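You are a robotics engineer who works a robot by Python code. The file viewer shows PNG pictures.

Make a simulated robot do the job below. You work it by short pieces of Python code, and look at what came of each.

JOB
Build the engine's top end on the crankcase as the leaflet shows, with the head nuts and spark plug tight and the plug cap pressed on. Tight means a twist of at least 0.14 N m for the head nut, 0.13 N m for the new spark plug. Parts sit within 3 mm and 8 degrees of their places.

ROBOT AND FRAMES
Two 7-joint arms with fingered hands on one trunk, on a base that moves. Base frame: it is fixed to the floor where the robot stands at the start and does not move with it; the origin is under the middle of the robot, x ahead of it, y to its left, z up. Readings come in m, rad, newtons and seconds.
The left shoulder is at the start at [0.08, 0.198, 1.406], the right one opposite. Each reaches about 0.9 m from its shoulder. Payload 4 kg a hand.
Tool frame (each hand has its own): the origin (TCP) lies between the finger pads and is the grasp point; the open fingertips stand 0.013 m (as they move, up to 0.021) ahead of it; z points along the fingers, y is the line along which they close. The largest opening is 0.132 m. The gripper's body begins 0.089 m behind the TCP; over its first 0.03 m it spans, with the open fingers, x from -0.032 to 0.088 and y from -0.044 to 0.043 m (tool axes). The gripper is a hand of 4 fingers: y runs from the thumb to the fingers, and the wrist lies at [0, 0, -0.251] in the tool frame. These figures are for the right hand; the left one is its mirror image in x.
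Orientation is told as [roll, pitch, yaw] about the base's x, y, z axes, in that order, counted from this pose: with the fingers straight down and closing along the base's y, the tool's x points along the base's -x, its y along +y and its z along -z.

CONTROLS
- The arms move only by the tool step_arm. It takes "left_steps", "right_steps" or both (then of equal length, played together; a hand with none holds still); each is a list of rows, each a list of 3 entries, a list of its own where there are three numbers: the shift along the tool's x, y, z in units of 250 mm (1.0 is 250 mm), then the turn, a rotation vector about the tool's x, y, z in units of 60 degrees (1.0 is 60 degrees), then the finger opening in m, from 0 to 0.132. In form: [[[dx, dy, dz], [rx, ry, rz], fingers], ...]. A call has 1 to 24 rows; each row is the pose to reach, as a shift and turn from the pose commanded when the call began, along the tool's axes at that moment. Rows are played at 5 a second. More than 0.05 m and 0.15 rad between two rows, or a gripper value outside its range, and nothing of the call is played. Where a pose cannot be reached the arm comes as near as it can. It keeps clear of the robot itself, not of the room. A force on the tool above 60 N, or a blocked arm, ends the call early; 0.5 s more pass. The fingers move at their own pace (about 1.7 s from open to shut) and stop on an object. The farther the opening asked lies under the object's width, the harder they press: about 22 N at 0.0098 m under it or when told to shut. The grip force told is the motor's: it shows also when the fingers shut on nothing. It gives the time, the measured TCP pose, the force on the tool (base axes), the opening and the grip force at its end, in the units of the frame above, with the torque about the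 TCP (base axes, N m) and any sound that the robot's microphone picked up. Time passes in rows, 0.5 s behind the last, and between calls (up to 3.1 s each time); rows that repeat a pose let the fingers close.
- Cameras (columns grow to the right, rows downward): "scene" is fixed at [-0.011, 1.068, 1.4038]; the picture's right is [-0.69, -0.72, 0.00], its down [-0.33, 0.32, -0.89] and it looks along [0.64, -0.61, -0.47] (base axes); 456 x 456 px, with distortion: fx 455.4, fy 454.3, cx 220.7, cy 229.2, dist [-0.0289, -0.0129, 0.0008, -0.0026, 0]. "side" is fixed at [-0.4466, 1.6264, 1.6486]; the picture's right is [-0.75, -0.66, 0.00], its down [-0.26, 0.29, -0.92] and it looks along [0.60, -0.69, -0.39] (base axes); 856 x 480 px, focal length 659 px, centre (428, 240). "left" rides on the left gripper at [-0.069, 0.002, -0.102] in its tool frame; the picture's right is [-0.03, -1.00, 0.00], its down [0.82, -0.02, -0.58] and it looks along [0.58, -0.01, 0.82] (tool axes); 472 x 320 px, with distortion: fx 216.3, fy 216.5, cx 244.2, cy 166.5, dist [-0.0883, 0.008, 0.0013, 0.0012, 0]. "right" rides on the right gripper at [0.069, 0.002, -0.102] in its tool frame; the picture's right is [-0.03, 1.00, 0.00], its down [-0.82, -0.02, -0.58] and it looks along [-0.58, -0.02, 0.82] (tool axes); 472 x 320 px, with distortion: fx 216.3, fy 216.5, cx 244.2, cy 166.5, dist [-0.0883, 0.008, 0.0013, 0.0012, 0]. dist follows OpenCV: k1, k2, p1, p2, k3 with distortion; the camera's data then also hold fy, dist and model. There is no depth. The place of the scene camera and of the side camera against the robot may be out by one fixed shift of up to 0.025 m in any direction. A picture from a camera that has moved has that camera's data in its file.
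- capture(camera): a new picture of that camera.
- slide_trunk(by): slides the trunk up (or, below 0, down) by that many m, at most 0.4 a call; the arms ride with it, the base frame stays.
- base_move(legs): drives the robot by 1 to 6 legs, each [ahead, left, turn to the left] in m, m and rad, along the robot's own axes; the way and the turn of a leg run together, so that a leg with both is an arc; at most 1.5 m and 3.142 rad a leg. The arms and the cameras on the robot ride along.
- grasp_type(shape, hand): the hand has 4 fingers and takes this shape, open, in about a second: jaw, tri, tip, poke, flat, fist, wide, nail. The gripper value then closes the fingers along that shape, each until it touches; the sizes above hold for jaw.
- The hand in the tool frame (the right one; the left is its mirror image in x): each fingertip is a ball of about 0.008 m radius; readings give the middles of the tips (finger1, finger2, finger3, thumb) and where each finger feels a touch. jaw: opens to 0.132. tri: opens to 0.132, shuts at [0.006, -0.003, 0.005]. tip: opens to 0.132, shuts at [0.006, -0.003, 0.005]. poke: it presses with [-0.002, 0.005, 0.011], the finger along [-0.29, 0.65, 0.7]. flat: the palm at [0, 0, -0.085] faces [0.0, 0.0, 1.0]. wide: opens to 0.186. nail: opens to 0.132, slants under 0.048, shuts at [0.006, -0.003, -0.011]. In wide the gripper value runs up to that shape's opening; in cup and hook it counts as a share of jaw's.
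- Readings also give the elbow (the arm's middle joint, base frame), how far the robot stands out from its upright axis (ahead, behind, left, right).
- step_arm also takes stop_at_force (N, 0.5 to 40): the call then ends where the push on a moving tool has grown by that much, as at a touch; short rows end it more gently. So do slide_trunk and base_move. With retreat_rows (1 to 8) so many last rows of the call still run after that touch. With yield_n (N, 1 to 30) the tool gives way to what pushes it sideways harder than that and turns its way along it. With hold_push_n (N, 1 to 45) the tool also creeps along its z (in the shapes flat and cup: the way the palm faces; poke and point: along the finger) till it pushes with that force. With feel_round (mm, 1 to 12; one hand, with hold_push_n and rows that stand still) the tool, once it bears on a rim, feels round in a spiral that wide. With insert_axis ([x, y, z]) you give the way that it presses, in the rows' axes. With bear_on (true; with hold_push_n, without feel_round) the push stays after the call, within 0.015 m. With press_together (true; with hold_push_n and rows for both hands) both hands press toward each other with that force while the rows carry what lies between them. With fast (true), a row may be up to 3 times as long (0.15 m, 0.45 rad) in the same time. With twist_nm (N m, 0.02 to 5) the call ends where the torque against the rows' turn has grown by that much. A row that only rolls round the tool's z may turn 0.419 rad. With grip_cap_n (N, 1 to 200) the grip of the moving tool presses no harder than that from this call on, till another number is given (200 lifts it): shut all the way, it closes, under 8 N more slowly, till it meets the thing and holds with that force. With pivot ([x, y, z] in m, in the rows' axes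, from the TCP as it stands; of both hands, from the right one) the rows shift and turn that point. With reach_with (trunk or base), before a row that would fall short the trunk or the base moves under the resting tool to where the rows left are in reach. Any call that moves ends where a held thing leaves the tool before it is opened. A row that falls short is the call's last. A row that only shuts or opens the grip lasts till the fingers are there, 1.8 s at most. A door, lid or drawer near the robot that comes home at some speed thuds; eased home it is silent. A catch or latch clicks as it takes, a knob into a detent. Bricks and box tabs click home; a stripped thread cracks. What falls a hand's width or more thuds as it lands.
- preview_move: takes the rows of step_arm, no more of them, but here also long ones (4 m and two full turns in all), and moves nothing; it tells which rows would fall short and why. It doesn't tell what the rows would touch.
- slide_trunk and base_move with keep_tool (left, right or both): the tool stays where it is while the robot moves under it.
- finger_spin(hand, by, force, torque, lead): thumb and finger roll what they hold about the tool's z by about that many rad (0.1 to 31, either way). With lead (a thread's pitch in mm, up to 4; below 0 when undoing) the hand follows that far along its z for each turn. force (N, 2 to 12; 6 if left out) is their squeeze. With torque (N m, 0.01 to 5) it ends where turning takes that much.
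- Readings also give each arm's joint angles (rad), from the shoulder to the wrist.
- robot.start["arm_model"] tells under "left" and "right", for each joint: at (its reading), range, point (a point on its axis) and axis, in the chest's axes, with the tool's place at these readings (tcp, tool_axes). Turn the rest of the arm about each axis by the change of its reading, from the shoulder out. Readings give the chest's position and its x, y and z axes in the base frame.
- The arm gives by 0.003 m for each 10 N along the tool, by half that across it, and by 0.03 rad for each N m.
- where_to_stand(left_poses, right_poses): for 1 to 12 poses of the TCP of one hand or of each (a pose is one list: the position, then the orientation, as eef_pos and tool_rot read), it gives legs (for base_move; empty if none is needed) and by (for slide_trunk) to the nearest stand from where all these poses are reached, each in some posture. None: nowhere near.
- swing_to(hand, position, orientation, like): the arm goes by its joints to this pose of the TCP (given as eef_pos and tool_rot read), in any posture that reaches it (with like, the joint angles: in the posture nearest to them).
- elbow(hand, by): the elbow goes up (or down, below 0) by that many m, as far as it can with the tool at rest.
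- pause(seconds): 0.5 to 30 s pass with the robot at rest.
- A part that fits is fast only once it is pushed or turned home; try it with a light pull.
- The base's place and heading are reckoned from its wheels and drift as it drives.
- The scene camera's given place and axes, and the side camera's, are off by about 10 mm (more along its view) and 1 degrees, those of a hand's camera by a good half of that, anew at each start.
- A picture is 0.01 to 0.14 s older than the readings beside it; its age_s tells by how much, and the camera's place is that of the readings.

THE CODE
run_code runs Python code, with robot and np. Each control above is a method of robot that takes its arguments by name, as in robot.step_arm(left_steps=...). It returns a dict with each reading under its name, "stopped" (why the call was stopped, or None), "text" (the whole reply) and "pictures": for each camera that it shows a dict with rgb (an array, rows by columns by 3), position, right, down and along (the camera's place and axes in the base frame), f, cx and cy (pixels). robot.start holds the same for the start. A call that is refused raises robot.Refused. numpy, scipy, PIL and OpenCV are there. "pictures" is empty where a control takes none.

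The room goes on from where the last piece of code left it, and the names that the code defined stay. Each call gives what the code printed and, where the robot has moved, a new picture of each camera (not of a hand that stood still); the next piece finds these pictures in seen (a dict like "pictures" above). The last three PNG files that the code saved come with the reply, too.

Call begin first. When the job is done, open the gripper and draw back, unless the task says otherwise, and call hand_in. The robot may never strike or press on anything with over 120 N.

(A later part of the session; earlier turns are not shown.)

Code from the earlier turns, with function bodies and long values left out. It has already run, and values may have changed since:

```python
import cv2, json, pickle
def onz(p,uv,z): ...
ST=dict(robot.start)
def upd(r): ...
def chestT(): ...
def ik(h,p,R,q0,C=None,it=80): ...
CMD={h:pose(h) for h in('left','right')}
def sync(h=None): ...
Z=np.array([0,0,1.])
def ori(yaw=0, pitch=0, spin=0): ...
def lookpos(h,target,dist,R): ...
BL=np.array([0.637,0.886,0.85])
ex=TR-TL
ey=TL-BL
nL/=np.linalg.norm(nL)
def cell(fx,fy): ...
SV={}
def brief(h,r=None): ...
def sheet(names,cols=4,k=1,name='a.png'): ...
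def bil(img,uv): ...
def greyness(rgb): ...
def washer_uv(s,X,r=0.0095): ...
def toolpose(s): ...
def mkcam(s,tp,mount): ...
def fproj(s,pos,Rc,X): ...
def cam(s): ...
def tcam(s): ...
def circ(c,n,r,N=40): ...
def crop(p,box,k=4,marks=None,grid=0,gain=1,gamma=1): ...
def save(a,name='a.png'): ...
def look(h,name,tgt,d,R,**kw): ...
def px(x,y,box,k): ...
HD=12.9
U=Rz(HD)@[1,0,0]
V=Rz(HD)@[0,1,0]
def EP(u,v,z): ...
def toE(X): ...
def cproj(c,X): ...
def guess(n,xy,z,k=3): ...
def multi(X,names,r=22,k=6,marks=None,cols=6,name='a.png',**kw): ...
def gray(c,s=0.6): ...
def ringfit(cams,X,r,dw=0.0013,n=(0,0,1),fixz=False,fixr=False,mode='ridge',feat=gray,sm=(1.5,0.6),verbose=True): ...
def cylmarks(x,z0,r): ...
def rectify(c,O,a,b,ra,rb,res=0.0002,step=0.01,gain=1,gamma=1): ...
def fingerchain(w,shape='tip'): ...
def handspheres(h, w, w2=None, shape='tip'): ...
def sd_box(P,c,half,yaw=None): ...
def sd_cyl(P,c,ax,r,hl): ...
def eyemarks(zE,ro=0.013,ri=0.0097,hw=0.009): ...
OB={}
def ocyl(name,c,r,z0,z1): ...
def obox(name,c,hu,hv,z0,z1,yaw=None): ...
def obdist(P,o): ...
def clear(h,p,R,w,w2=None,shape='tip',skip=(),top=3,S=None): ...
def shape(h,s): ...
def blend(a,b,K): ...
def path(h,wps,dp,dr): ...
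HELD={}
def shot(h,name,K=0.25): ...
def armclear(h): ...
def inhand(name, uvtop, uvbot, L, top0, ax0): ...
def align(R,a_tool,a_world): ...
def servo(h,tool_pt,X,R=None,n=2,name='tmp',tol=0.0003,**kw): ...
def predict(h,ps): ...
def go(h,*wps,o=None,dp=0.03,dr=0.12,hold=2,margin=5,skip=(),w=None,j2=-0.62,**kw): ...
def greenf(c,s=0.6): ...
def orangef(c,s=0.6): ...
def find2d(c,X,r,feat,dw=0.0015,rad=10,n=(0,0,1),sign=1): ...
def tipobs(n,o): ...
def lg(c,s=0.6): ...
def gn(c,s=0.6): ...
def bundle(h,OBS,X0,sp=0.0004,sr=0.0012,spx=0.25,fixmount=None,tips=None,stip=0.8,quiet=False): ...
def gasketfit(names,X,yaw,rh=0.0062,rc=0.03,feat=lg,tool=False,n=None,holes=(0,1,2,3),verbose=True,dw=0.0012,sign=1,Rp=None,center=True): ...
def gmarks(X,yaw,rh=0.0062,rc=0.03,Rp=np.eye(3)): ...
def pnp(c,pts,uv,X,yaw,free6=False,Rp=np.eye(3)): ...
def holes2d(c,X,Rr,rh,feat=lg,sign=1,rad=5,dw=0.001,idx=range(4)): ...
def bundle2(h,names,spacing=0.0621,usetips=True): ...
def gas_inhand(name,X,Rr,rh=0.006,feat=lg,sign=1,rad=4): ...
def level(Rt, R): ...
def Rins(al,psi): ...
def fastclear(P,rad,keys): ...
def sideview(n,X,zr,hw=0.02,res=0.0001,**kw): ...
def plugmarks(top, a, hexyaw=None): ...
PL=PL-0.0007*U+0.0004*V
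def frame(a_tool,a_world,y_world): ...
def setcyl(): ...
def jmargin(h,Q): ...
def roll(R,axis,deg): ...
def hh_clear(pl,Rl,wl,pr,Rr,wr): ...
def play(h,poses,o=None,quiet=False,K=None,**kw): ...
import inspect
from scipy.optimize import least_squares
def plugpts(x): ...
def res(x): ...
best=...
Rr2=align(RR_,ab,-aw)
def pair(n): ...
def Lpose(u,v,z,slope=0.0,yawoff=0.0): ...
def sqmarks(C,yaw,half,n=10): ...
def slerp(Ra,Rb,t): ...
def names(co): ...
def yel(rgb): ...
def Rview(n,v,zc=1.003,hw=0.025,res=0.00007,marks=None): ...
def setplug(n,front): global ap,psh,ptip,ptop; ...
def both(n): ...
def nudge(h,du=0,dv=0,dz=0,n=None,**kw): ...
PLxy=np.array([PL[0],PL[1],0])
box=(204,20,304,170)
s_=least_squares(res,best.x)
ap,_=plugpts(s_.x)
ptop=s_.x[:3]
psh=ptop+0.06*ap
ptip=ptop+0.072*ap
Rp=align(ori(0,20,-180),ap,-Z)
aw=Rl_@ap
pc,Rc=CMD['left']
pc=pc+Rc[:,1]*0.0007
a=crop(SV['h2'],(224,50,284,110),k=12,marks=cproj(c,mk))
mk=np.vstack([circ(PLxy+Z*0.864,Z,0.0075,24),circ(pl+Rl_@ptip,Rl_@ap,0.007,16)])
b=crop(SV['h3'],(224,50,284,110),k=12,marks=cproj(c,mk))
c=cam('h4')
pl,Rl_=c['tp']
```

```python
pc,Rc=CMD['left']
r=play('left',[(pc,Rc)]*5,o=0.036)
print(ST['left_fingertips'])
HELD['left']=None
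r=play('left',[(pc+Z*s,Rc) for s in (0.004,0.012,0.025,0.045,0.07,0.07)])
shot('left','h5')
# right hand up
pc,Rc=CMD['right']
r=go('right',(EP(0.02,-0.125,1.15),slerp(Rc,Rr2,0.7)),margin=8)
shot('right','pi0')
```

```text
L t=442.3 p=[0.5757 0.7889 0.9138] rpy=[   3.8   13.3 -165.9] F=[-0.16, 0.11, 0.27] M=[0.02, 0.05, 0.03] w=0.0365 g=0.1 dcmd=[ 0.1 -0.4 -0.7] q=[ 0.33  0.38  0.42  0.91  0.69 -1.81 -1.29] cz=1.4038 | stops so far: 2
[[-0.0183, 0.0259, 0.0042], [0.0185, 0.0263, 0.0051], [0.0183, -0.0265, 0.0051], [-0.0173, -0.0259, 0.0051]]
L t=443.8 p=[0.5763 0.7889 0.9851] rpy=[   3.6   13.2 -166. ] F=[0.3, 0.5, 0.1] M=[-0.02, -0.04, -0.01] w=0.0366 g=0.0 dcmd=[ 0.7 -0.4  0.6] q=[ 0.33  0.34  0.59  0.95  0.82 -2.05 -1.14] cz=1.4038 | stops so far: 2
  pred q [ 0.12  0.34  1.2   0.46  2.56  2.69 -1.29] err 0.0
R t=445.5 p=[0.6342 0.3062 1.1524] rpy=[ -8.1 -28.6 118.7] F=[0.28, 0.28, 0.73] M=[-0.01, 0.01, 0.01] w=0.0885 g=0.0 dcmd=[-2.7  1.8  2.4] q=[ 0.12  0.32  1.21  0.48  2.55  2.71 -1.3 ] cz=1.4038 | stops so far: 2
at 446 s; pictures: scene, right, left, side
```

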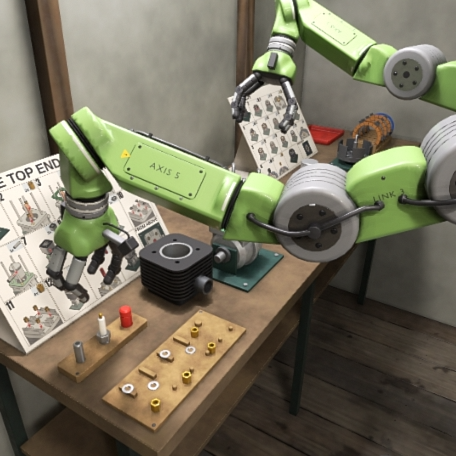

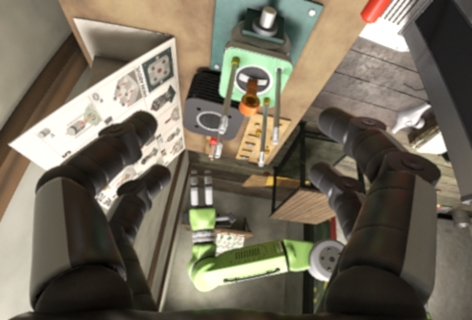

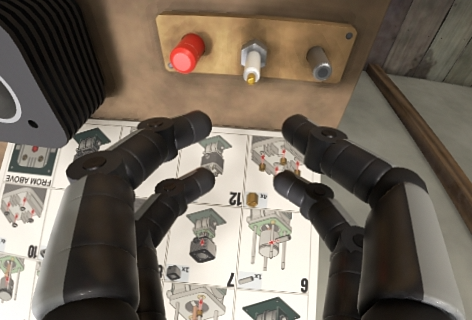

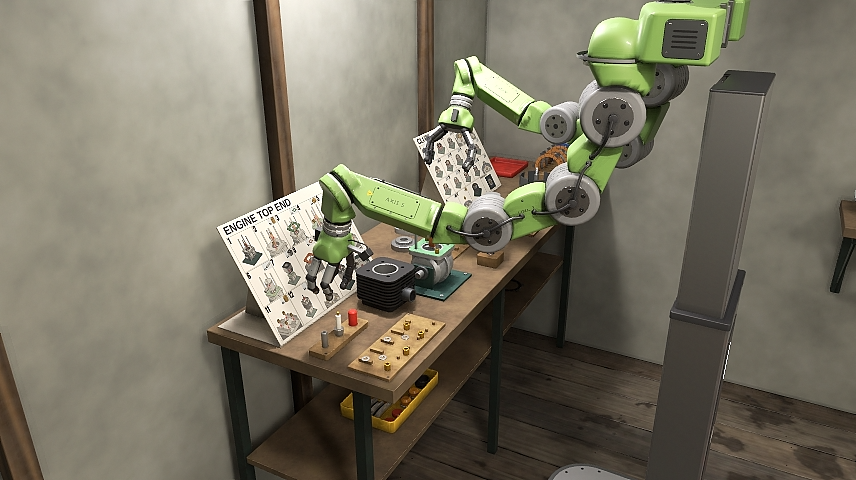

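```python
print(BL,ex,ey,nL)
shot('left','h5')
names_=[n for n in ['h0','h1','h4','h5','e1L','e2L','e9L'] ]
cands=[k for k in SV if SV[k].get('hand')]
def cellscore(n,i):
    c=cam(n); col=(i-1)%5; rw=(i-1)//5
    return c
print(len(cands))
save(np.hstack([crop(SV['e9L'],(170,235,320,320),k=5),crop(SV['h5'],(150,200,300,285),k=5)[::-1,::-1]]),'a.png')
```

```text
[0.637 0.886 0.85 ] [ 0.1   -0.414 -0.003] [0.143 0.038 0.265] [-0.8479 -0.2083  0.4874]
144
at 446 s; pictures: a.png
```

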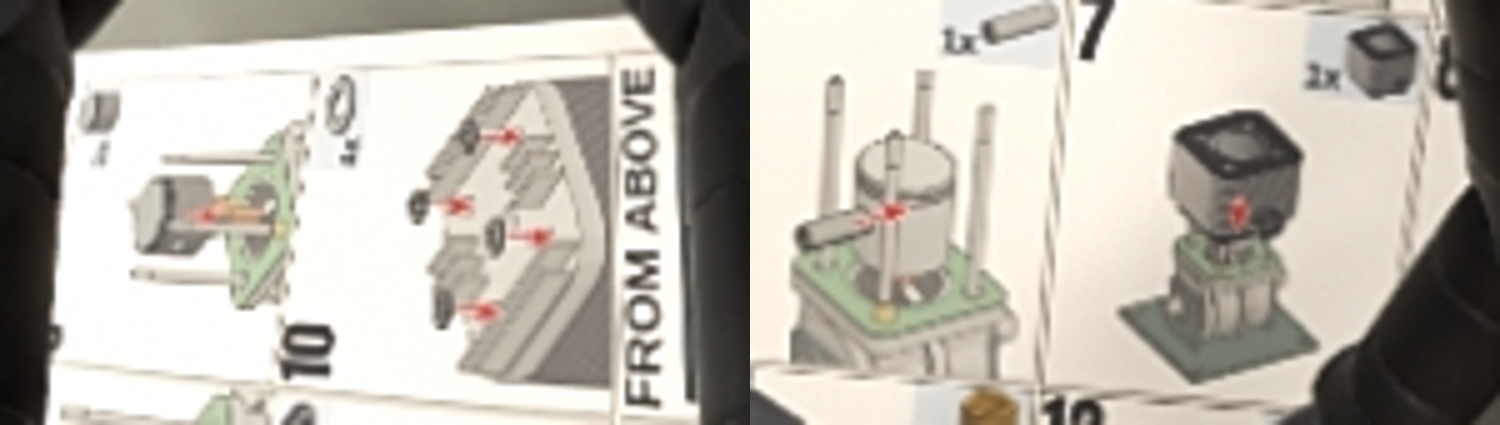

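```python
PI0=np.array([0.803,-0.152,0.900]); print(toE(PI0))
for dist,pitch in [(0.28,0),(0.25,10),(0.22,15)]:
    R=ori(-37,pitch,0); p=lookpos('right',PI0-Z*0.02,dist,R)
    Q,e=predict('right',path('right',[(p,R)],0.03,0.12)); print(dist,pitch,p.round(3),Q[::5].round(2),Q[-1].round(2),round(e,4),clear('right',p,R,0.09))
q0=Q[-1]
for pitch in (0,10,20,30):
  for dz in (0,-0.1,-0.2):
    R=ori(-37,pitch,0); C=chestT().copy(); C[2,3]+=dz
    q,e=ik('right',PI0-Z*0.012,R,q0,C); print(pitch,dz,q.round(2),round(e,4))
```

```text
[ 0.08  -0.607  0.9  ]
0.28 0 [ 0.719 -0.112  1.007] [[ 0.16  0.3   1.19  0.53  2.55  2.7  -1.21]
 [ 0.32  0.24  1.09  0.72  2.52  2.63 -0.75]
 [ 0.45  0.32  0.89  0.8   2.47  2.5  -0.27]
 [ 0.54  0.55  0.61  0.74  2.44  2.32  0.27]
 [ 0.62  1.15  0.01  0.4   2.54  1.88  0.97]] [0.62 1.15 0.01 0.4  2.54 1.88 0.97] 0.0001 [(111.5, 'piston'), (143.6, 'table'), (188.7, 'gboard')]
0.25 10 [ 0.72  -0.113  0.968] [[ 0.16  0.29  1.19  0.55  2.57  2.69 -1.2 ]
 [ 0.34  0.18  1.05  0.83  2.62  2.53 -0.69]
 [ 0.47  0.2   0.87  0.94  2.64  2.32 -0.16]
 [ 0.56  0.36  0.66  0.88  2.61  2.09  0.39]
 [ 0.62  0.74  0.31  0.61  2.59  1.79  1.01]] [0.62 0.74 0.31 0.61 2.59 1.79 1.01] 0.0001 [(82.4, 'piston'), (101.5, 'table'), (161.5, 'gboard')]
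0.22 15 [ 0.734 -0.12   0.94 ] [[ 0.16  0.28  1.18  0.56  2.58  2.68 -1.19]
 [ 0.35  0.17  1.02  0.86  2.69  2.47 -0.65]
 [ 0.48  0.18  0.84  0.97  2.74  2.2  -0.11]
 [ 0.56  0.33  0.63  0.9   2.72  1.92  0.46]
 [ 0.62  0.73  0.26  0.59  2.68  1.57  1.1 ]] [0.62 0.73 0.26 0.59 2.68 1.57 1.1 ] 0.0001 [(55.9, 'piston'), (72.5, 'table'), (155.2, 'gboard')]
0 0 [ 0.63  1.32 -0.27  0.21  2.79  1.4   1.22] 0.1115
0 -0.1 [ 0.63  1.46 -0.28  0.21  2.73  1.56  1.15] 0.085
0 -0.2 [ 0.63  1.62 -0.31  0.19  2.67  1.72  1.09] 0.0709
10 0 [ 0.62  1.29 -0.27  0.21  2.83  1.19  1.26] 0.0766
10 -0.1 [ 0.62  1.42 -0.27  0.22  2.78  1.37  1.2 ] 0.0482
10 -0.2 [ 0.62  1.31 -0.11  0.51  2.59  1.82  1.02] 0.0302
20 0 [ 0.62  1.26 -0.27  0.2   2.83  0.96  1.31] 0.0468
20 -0.1 [ 0.63  1.34 -0.24  0.27  2.82  1.2   1.24] 0.0142
20 -0.2 [0.63 1.16 0.14 0.39 2.67 1.59 1.09] 0.0
30 0 [ 0.61  0.94 -0.08  0.48  2.83  0.94  1.38] 0.0234
30 -0.1 [0.63 0.84 0.17 0.59 2.79 1.27 1.21] 0.0
30 -0.2 [0.63 0.8  0.38 0.67 2.68 1.58 1.1 ] 0.0001
at 446 s; pictures: none, as the robot has not moved
```

```python
R=ori(-37,10,0); p=lookpos('right',PI0-Z*0.02,0.25,R)
r=go('right',(EP(0.03,-0.3,1.13),slerp(CMD['right'][1],R,0.5)),(p,R),margin=15)
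shot('right','pi1')
c=cam('pi1'); mk=np.vstack([circ(PI0,Z,0.027),circ(PI0-Z*0.05,Z,0.027)])
save(crop(SV['pi1'],(184,106,304,226),k=8,marks=cproj(c,mk)),'a.png')
```

```text
pred q [0.62 0.75 0.26 0.66 2.58 1.8  1.  ] err 0.0001
R t=451.3 p=[ 0.72   -0.1141  0.9676] rpy=[ -0.2 -10.  -24.1] F=[0.24, -0.13, -0.07] M=[-0.02, 0.0, -0.02] w=0.0885 g=0.0 dcmd=[ 0.1 -1.2  0.1] q=[0.62 0.75 0.25 0.67 2.57 1.81 1.  ] cz=1.4042 | stops so far: 2
at 451 s; pictures: scene, right, side, a.png
```

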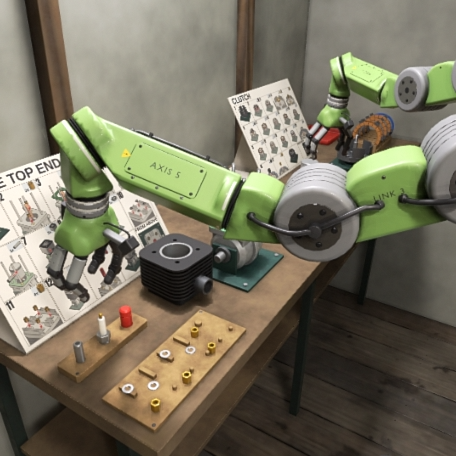

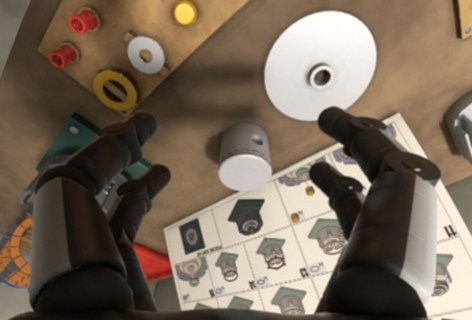

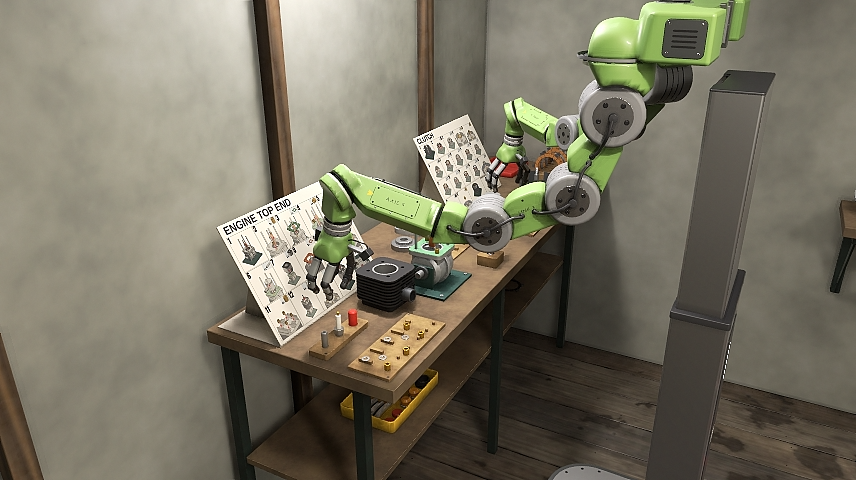

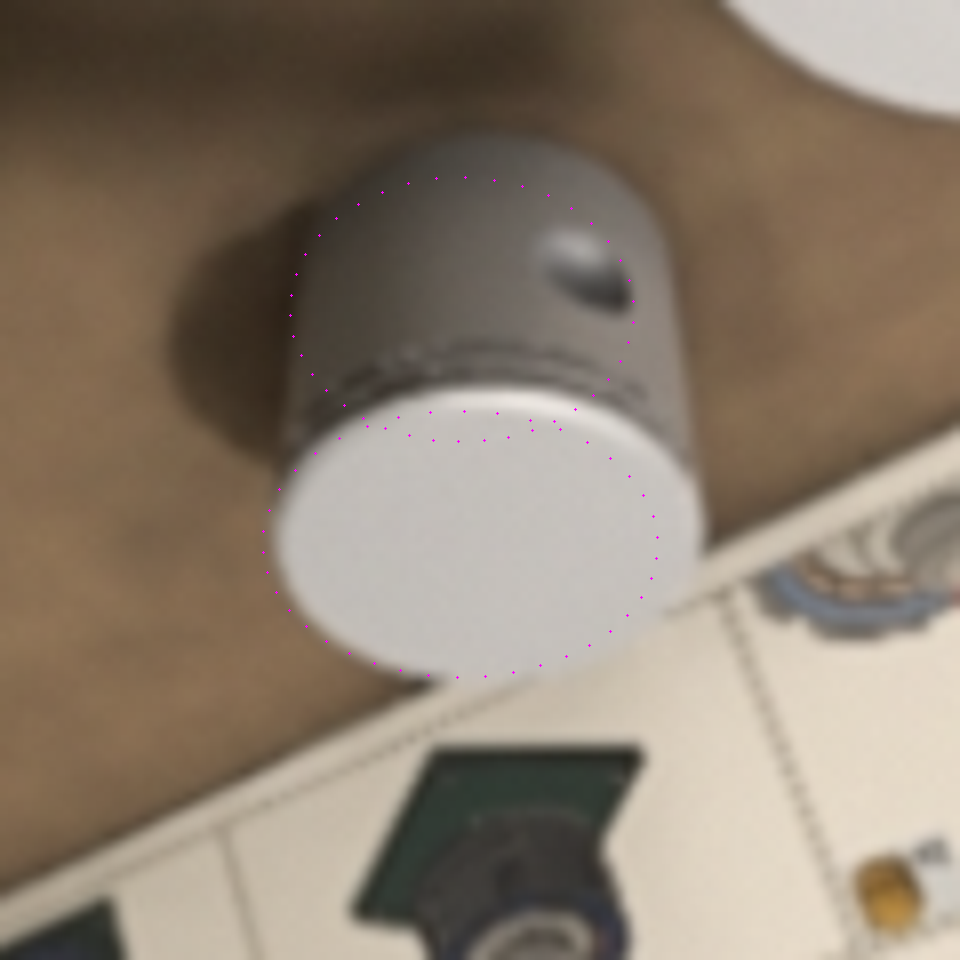

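```python
bx=(184,106,304,226)
topP=[px(*q,bx,8) for q in [(275,540),(300,460),(380,405),(500,385),(600,405),(680,470),(706,540),(680,600),(330,640),(430,680),(295,600)]]
botP=[px(*q,bx,8) for q in [(330,205),(400,152),(490,130),(580,152),(640,195),(668,240)]]
c=cam('pi1')
def rpist(x):
    r=[]
    for q in topP: P=np.ravel(onz(c,q,x[2])); r.append(np.hypot(*(P[:2]-x[:2]))-x[3])
    for q in botP: P=np.ravel(onz(c,q,0.85)); r.append(np.hypot(*(P[:2]-x[:2]))-x[3])
    return np.array(r)*1000
s_=least_squares(rpist,[0.8,-0.15,0.9,0.027]); print(s_.x.round(4),rpist(s_.x).round(1))
PI0=s_.x[:3].copy(); RP=s_.x[3]
def unwrap(n,C,r,z0,z1,a0,a1,res=0.0001):
    c=cam(n); aa=np.radians(np.arange(a0,a1,np.degrees(res/r))); zz=np.arange(z1,z0,-res); AA,ZZ=np.meshgrid(aa,zz)
    X=np.stack([C[0]+r*np.cos(AA+np.radians(HD)),C[1]+r*np.sin(AA+np.radians(HD)),ZZ],-1).reshape(-1,3)
    uv=cproj(c,X).reshape(*AA.shape,2).astype(np.float32); im=cv2.remap(c['rgb'],uv[...,0],uv[...,1],cv2.INTER_CUBIC)
    for a in range(int(np.ceil(a0/10)*10),int(a1),10):
        i=int(np.radians(a-a0)*r/res); cv2.putText(im,str(a),(i-10,12),0,0.35,(0,255,255),1)
        for z in np.arange(np.ceil(z0*200)/200,z1,0.005): cv2.drawMarker(im,(i,int((z1-z)/res)),(0,255,255),cv2.MARKER_CROSS,4,1)
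    for z in np.arange(np.ceil(z0*200)/200,z1,0.005): cv2.putText(im,f'{z*1000:.0f}',(0,int((z1-z)/res)+4),0,0.35,(0,255,255),1)
    return im
save(unwrap('pi1',PI0,RP,0.848,0.908,70,200),'a.png')
for q in [(165,228),(400,113),(282,172)]: print(toE(np.ravel(onz(c,q,0.85))).round(3))
for q in [(265,65),(375,50),(320,12),(325,121)]: print('plate',toE(np.ravel(onz(c,q,0.857))).round(3))
print(toE(PI0))
```

```text
[ 0.7995 -0.146   0.904   0.0289] [-0.6  0.1  0.3  0.4  0.3 -0.6 -0.1 -0.5  0.5  0.6 -0.3 -0.5 -0.3  0.5  0.   0.   0.2]
[ 0.151 -0.86   0.85 ]
[ 0.155 -0.432  0.85 ]
[ 0.155 -0.592  0.85 ]
plate [ 0.014 -0.526  0.857]
plate [ 0.062 -0.438  0.857]
plate [ 0.005 -0.466  0.857]
plate [ 0.106 -0.508  0.857]
[ 0.0779 -0.6004  0.904 ]
at 451 s; pictures: a.png
```

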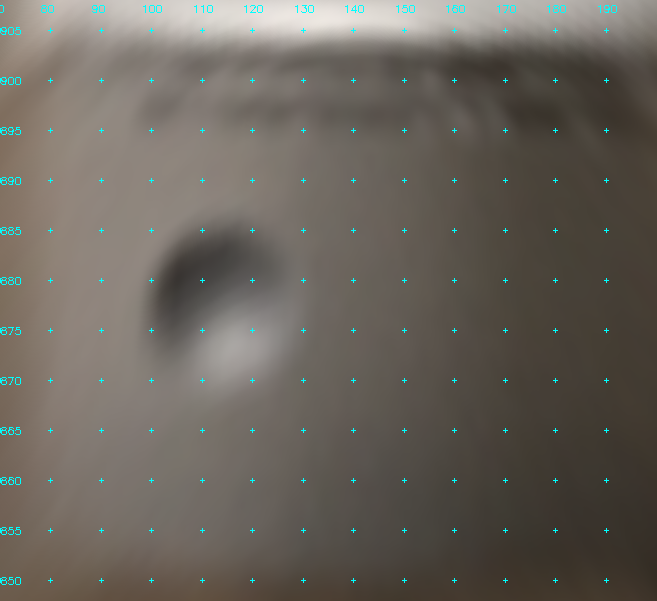

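```python
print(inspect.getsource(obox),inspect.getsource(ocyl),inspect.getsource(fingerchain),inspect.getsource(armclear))
q0=ST['right_joint angles']
for pitch in (25,30,35,40):
  for dz in (-0.1,-0.15,-0.2,-0.25):
    R=ori(-66,pitch,0); C=chestT().copy(); C[2,3]+=dz
    q,e=ik('right',PI0-Z*0.012,R,q0,C); print(pitch,dz,q.round(2),round(e,4))
# at the engine
for pitch in (0,20,30,35,40):
  for zc in (0.010,0.015):
    R=ori(90,pitch,0); hx=0.018*np.cos(np.radians(pitch)); w=2*np.sqrt(0.0355**2-hx**2)-0.016
    p=EP(0,0,1.002+0.027-zc)-R@np.array([0,0,0.0052])
    print(pitch,zc,round(w,4),clear('right',p,R,w,skip=('eye','rod')),clear('right',p,R,w+0.012,skip=('eye','rod'))[0])
```

```text
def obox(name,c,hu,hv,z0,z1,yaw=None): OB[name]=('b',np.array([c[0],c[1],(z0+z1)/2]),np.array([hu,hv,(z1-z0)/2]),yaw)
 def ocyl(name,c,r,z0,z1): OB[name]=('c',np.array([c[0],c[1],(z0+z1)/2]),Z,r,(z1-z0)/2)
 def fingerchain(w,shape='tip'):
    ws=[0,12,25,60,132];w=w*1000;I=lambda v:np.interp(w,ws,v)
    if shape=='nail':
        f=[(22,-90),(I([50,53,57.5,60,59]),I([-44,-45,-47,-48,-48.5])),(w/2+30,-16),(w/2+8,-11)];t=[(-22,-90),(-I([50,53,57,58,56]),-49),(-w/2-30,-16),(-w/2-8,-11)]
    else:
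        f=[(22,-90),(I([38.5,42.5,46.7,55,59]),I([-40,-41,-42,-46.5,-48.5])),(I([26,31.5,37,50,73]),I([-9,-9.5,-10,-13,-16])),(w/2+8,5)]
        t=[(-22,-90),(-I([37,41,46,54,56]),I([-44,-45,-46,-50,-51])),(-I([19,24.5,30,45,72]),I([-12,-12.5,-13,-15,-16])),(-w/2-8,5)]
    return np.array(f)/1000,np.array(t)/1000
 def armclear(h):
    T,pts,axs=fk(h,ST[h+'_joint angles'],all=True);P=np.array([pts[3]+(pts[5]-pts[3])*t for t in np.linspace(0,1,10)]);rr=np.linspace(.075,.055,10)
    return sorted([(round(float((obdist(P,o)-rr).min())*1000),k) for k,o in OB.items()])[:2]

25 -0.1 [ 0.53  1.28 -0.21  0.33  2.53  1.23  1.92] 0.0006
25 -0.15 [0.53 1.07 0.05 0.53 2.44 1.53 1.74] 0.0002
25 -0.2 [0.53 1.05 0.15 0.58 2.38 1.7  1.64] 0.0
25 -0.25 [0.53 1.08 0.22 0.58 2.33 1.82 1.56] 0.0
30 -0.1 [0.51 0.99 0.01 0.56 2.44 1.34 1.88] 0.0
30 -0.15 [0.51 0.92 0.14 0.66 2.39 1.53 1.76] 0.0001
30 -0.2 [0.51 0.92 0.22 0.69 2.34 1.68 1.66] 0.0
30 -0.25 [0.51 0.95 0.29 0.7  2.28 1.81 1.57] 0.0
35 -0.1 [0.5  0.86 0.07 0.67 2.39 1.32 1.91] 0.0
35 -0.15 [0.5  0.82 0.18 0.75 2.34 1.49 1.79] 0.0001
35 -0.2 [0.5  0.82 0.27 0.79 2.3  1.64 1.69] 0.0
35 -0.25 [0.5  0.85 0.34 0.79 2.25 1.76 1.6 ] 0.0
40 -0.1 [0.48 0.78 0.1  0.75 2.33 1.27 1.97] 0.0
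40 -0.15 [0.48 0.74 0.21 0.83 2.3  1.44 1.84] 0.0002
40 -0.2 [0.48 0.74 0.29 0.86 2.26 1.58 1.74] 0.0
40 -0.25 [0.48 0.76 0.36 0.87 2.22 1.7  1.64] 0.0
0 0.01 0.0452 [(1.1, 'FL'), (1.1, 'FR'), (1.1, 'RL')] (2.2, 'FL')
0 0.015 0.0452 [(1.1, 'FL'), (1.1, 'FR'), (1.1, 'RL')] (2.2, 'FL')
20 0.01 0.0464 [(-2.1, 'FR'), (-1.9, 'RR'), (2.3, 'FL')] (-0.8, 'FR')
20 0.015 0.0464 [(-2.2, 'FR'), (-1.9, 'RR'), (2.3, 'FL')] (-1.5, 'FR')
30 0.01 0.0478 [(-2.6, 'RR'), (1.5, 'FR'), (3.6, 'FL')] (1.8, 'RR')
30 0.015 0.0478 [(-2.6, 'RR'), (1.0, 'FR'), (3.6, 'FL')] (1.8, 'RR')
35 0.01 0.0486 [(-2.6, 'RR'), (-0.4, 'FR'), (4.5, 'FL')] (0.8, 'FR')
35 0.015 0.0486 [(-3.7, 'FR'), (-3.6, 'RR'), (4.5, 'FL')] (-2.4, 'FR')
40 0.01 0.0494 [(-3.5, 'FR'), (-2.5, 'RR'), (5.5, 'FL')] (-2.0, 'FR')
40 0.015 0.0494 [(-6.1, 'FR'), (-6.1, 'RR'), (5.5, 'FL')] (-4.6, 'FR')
at 451 s; pictures: none, as the robot has not moved
```

```python
ocyl('piston',PI0,0.028,0.85,0.904)
ocyl('cplate',EP(0.056,-0.485,0),0.056,0.85,0.86); ocyl('chub',EP(0.056,-0.485,0),0.012,0.85,0.875)
ocyl('plug',PL,0.012,0.85,0.925)
# clutch leaflet as a stair of boxes leaning back
for i in range(6): obox(f'cl{i}',EP(0.155+0.025*i+0.06,-0.65,0),0.06,0.22,0.85,0.85+0.045*(i+1),HD)
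print(OB['cl0'],OB['table'])
pc,Rc=CMD['left']; r=go('left',(pc+Z*0.17-U*0.02,Rc))
R=ori(-66,28,0); p=lookpos('right',PI0-Z*0.027,0.19,R)
print(toE(p),clear('right',p,R,0.0885))
pc,Rc=CMD['right']; r=go('right',(p+Z*0.15+Z*0.02,R))
def trunk(by,**kw):
    r=upd(robot.slide_trunk(by=by,**kw)); sync(); print(r['stopped'],ST['chest position'],ST['left_eef_pos'],ST['right_eef_pos'],armclear('left'),armclear('right')); return r
r=trunk(-0.15)
```

```text
('b', array([ 0.9442, -0.1638,  0.8725]), array([0.06  , 0.22  , 0.0225]), 12.9) ('b', array([0.7373, 0.0453, 0.83  ]), array([0.22, 0.87, 0.02]), None)
  pred q [ 0.34  0.34  1.05  0.79  1.22 -2.62 -0.73] err 0.0
L t=453.7 p=[0.5569 0.7837 1.155 ] rpy=[   3.6   13.3 -166. ] F=[-0.18, -0.02, 0.16] M=[-0.03, -0.01, -0.05] w=0.0366 g=0.0 dcmd=[ 1.  -1.  -0.1] q=[ 0.34  0.32  1.1   0.77  1.2  -2.6  -0.74] cz=1.4042 | stops so far: 2
[ 0.0539 -0.5445  0.9049] [(24.0, 'cplate'), (31.1, 'piston'), (31.6, 'chub')]
  pred q [0.46 0.66 0.39 0.9  2.24 1.89 1.58] err 0.0
R t=455.6 p=[ 0.7632 -0.097   1.0758] rpy=[ -0.1 -27.9 -53.1] F=[-0.2, -0.53, 0.02] M=[0.01, -0.03, -0.01] w=0.0885 g=0.1 dcmd=[-0.4 -0.1  0.9] q=[0.46 0.66 0.39 0.91 2.24 1.9  1.57] cz=1.4042 | stops so far: 2
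None [0.032, 0.3228, 1.2554] [0.5548, 0.7842, 1.0045] [0.7641, -0.0975, 0.9268] [(197, 'n3'), (199, 'table')] [(96, 'wrench'), (133, 'wshaft')]
at 458 s; pictures: scene, right, left, side
```

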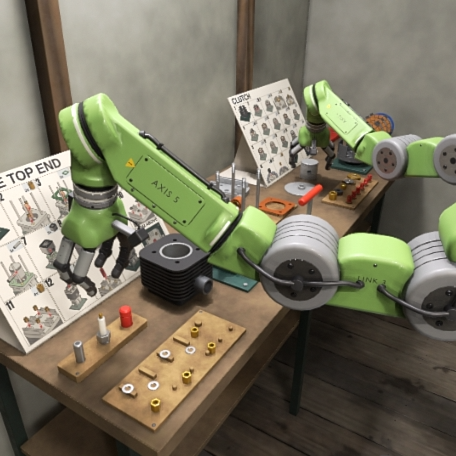

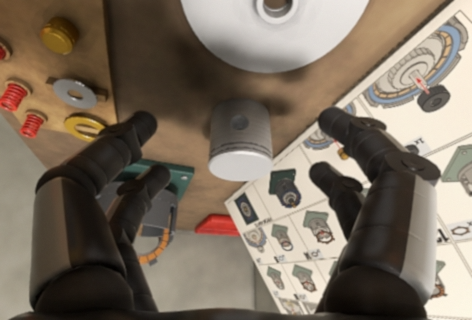

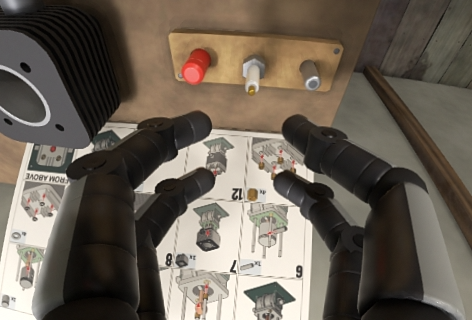

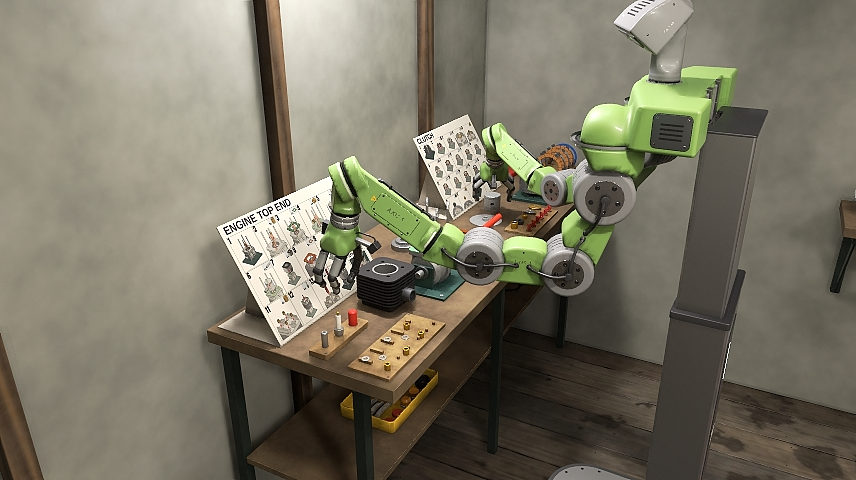

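```python
shot('right','pi2'); c=cam('pi2')
mk=np.vstack([circ(PI0,Z,RP),circ(PI0*[1,1,0]+Z*0.85,Z,RP)])
save(crop(SV['pi2'],(190,90,290,190),k=10,marks=cproj(c,mk)),'a.png')
x_=ringfit(['pi1','pi2'],PI0,0.028,mode='brightin',dw=0.0012)
save(unwrap('pi2',PI0,RP,0.848,0.908,50,180),'b.png')
```

```text
[ 0.7988 -0.1451  0.9053  0.0285] [44. 36.]
at 458 s; pictures: a.png, b.png
```

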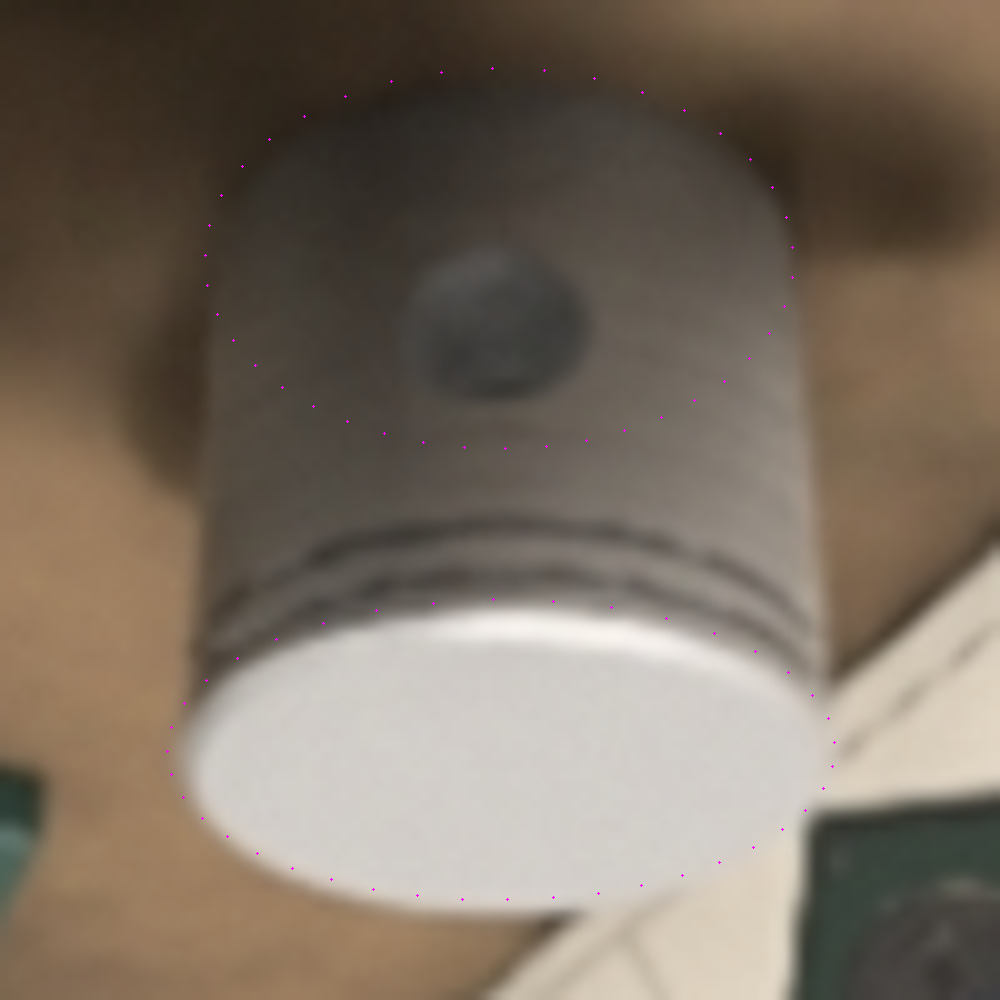

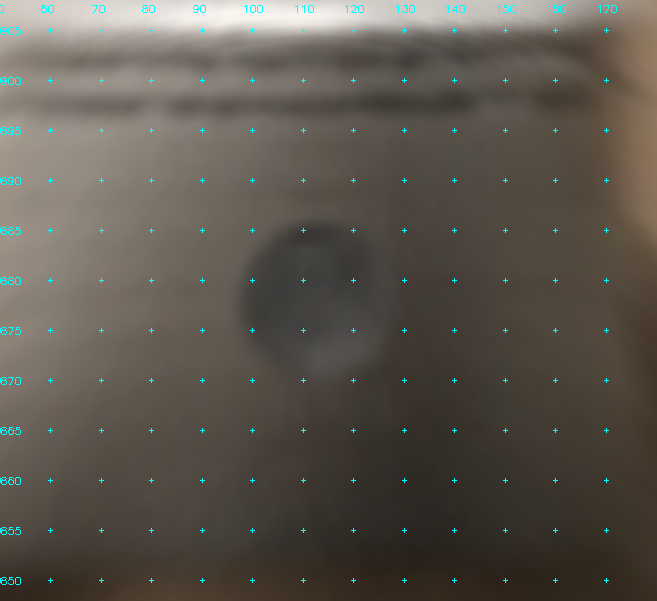

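```python
PI0=np.array([0.7992,-0.1453,0.9055]); RP=0.028; ocyl('piston',PI0,RP,0.85,0.9055)
MID=np.array([0,0,0.0052])
Rg=ori(-66.5,28,0); G_=PI0-Z*0.019
pg=G_-Rg@MID
print(clear('right',pg,Rg,0.075))
r=play('right',[CMD['right']]*2,o=0.075,quiet=True)
r=go('right',(pg-Rg[:,2]*0.045,Rg),(pg,Rg),dp=0.012,margin=4)
servo('right',MID,G_,Rg,n=2,name='pi3')
c=cam('pi3'); mk=np.vstack([circ(PI0,Z,RP),circ(PI0*[1,1,0]+Z*0.85,Z,RP)])
save(crop(SV['pi3'],(140,60,340,240),k=5,marks=cproj(c,mk)),'a.png')
```

```text
[(12.2, 'piston'), (20.0, 'cl0'), (20.2, 'table')]
R t=461.5 p=[ 0.7977 -0.1424  0.8901] rpy=[  0.2 -27.9 -53.7] F=[-0.09, -0.01, -0.15] M=[0.0, 0.0, -0.01] w=0.0747 g=0.0 dcmd=[-0.1  0.9 -1. ] q=[0.52 0.95 0.12 0.63 2.41 1.55 1.75] cz=1.2554 | stops so far: 2
servo err est [-0.3 -0.   0.3] meas [-0.5 -0.1  0.7] F [0.3, 0.3, 0.9]
at 463 s; pictures: scene, right, side, a.png
```

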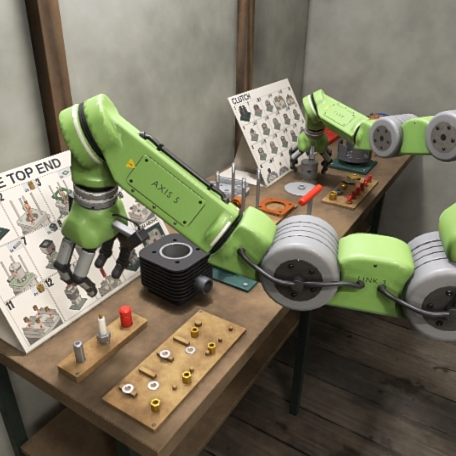

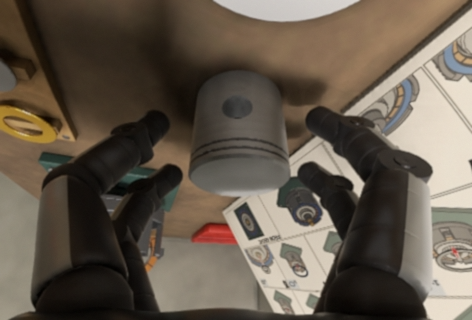

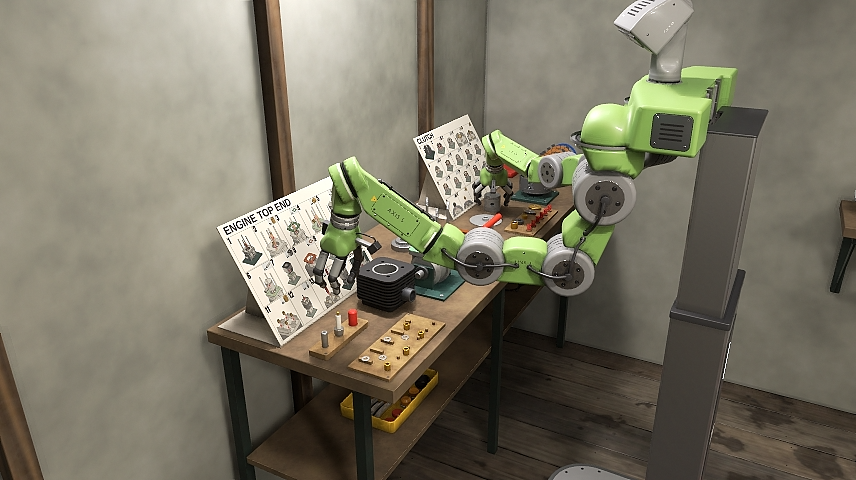

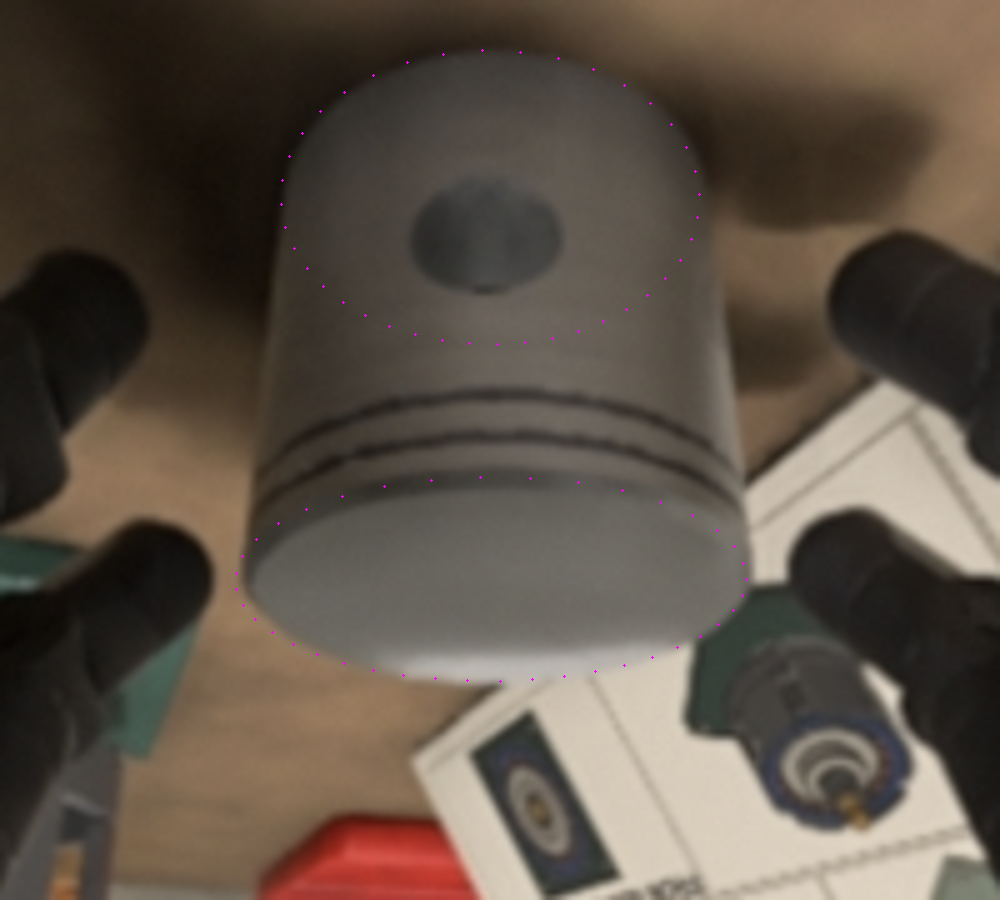

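```python
pc,Rc=CMD['right']
r=play('right',[(pc,Rc)]*2,o=0.056,quiet=True)
r=play('right',[(pc,Rc)]*6,o=0.038,grip_cap_n=16)
print(ST['right_fingertips'])
r=play('right',[(pc+Z*s,Rc) for s in (0.003,0.008,0.015,0.025,0.025,0.025,0.025)])
shot('right','pi4')
def inh(n,h='right'):
    c=cam(n); p_,R_=c['tp']; return p_,R_
p3,R3=inh('pi3'); pit=R3.T@(PI0-p3); pia=R3.T@Z
c=tcam('pi4'); mk=np.vstack([circ(pit,pia,RP),circ(pit-0.0555*pia,pia,RP)])
save(crop(SV['pi4'],(140,60,340,240),k=5,marks=cproj(c,mk)),'a.png')
```

```text
R t=466.3 p=[ 0.798  -0.1446  0.8916] rpy=[  0.2 -28.  -53.7] F=[0.17, 0.04, -0.13] M=[0.02, 0.04, 0.0] w=0.0437 g=12.0 dcmd=[ 0.5 -1.3  0.2] q=[0.52 0.95 0.13 0.62 2.41 1.55 1.75] cz=1.2554 | right_touch: [[0.0163, 0.0241, 0.0057], [-0.0163, 0.0247, 0.0043], [-0.016, -0.0242, 0.0028], [0.0165, -0.0237, 0.0062]] | stops so far: 2
[[0.0189, 0.0283, 0.0053], [-0.0179, 0.0292, 0.0043], [-0.0178, -0.0294, 0.0049], [0.0187, -0.0279, 0.0046]]
R t=467.8 p=[ 0.7977 -0.1449  0.9159] rpy=[  0.2 -28.  -53.7] F=[-0.06, 0.11, -1.55] M=[-0.01, 0.01, -0.03] w=0.0435 g=11.8 dcmd=[ 0.2 -1.6 -0.5] q=[0.52 0.95 0.17 0.65 2.38 1.63 1.7 ] cz=1.2559 | right_touch: [[0.016, 0.0242, 0.0058], [-0.0153, 0.0254, 0.0039], [-0.016, -0.0241, 0.0034], [0.0163, -0.0238, 0.0064]] | stops so far: 2
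at 468 s; pictures: scene, right, side, a.png
```

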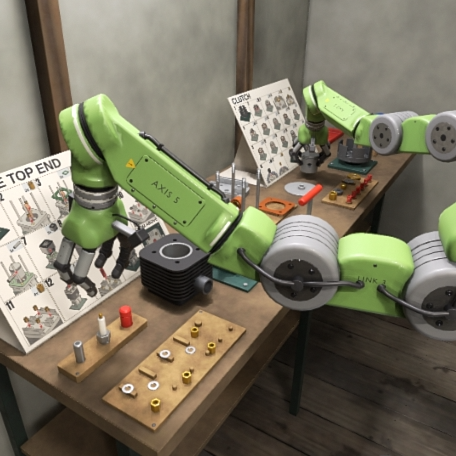

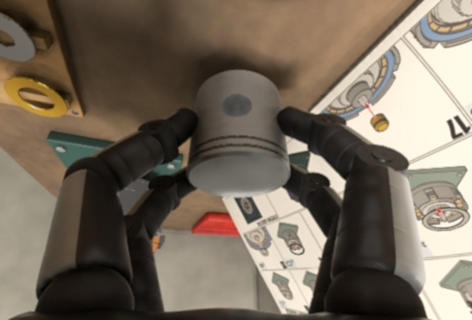

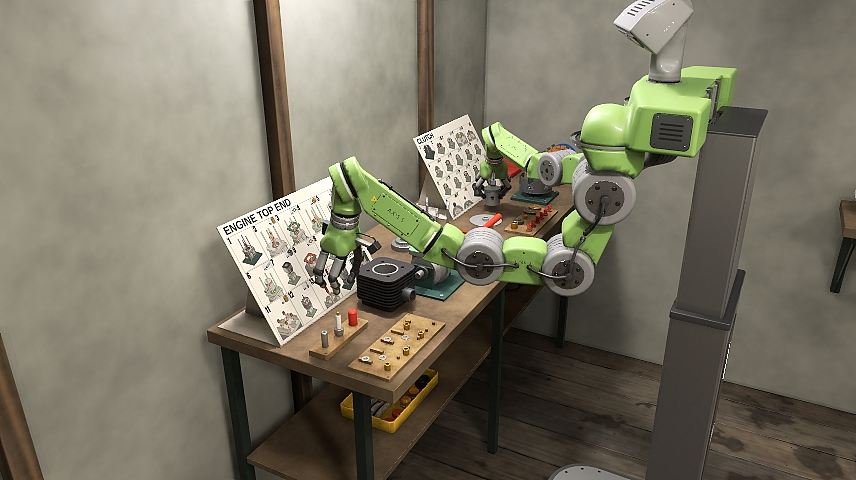

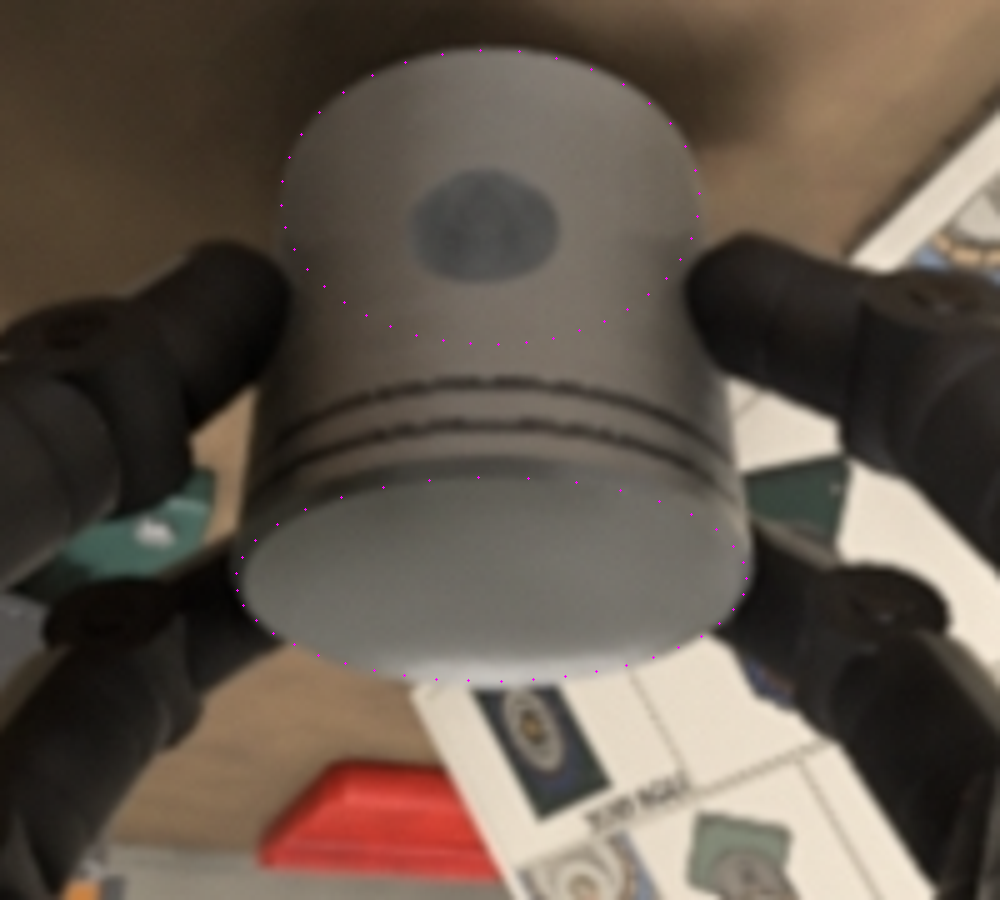

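```python
best_=[]
X=EP(-0.07,-0.38,0.85)
for k,s in SV.items():
    if s.get('hand')!='right': continue
    try: c=cam(k)
    except Exception: continue
    d=X-c['position']; 
    if d@c['along']<0.05: continue
    uv=np.ravel(cproj(c,X))
    if 40<uv[0]<430 and 15<uv[1]<120 and (d@c['along'])/np.linalg.norm(d)>0.6: best_.append((round(np.linalg.norm(d),3),k,uv.round(0)))
best_.sort(key=lambda x:x[0]); print(best_[:10])
ims=[rectify(cam(k),EP(0,0,0.85),-V,-U,(0.15,0.7),(-0.2,0.2),0.0008,step=0.05) for k in [b[1] for b in best_[:3]]+['pi1']]
while len(ims)<4: ims.append(ims[-1])
save(np.vstack([np.hstack(ims[:2]),np.hstack(ims[2:4])]),'a.png')
```

```text
[(np.float64(0.303), 'rc3', array([413.,  27.])), (np.float64(0.314), 'rc7', array([77., 63.]))]
at 468 s; pictures: a.png
```

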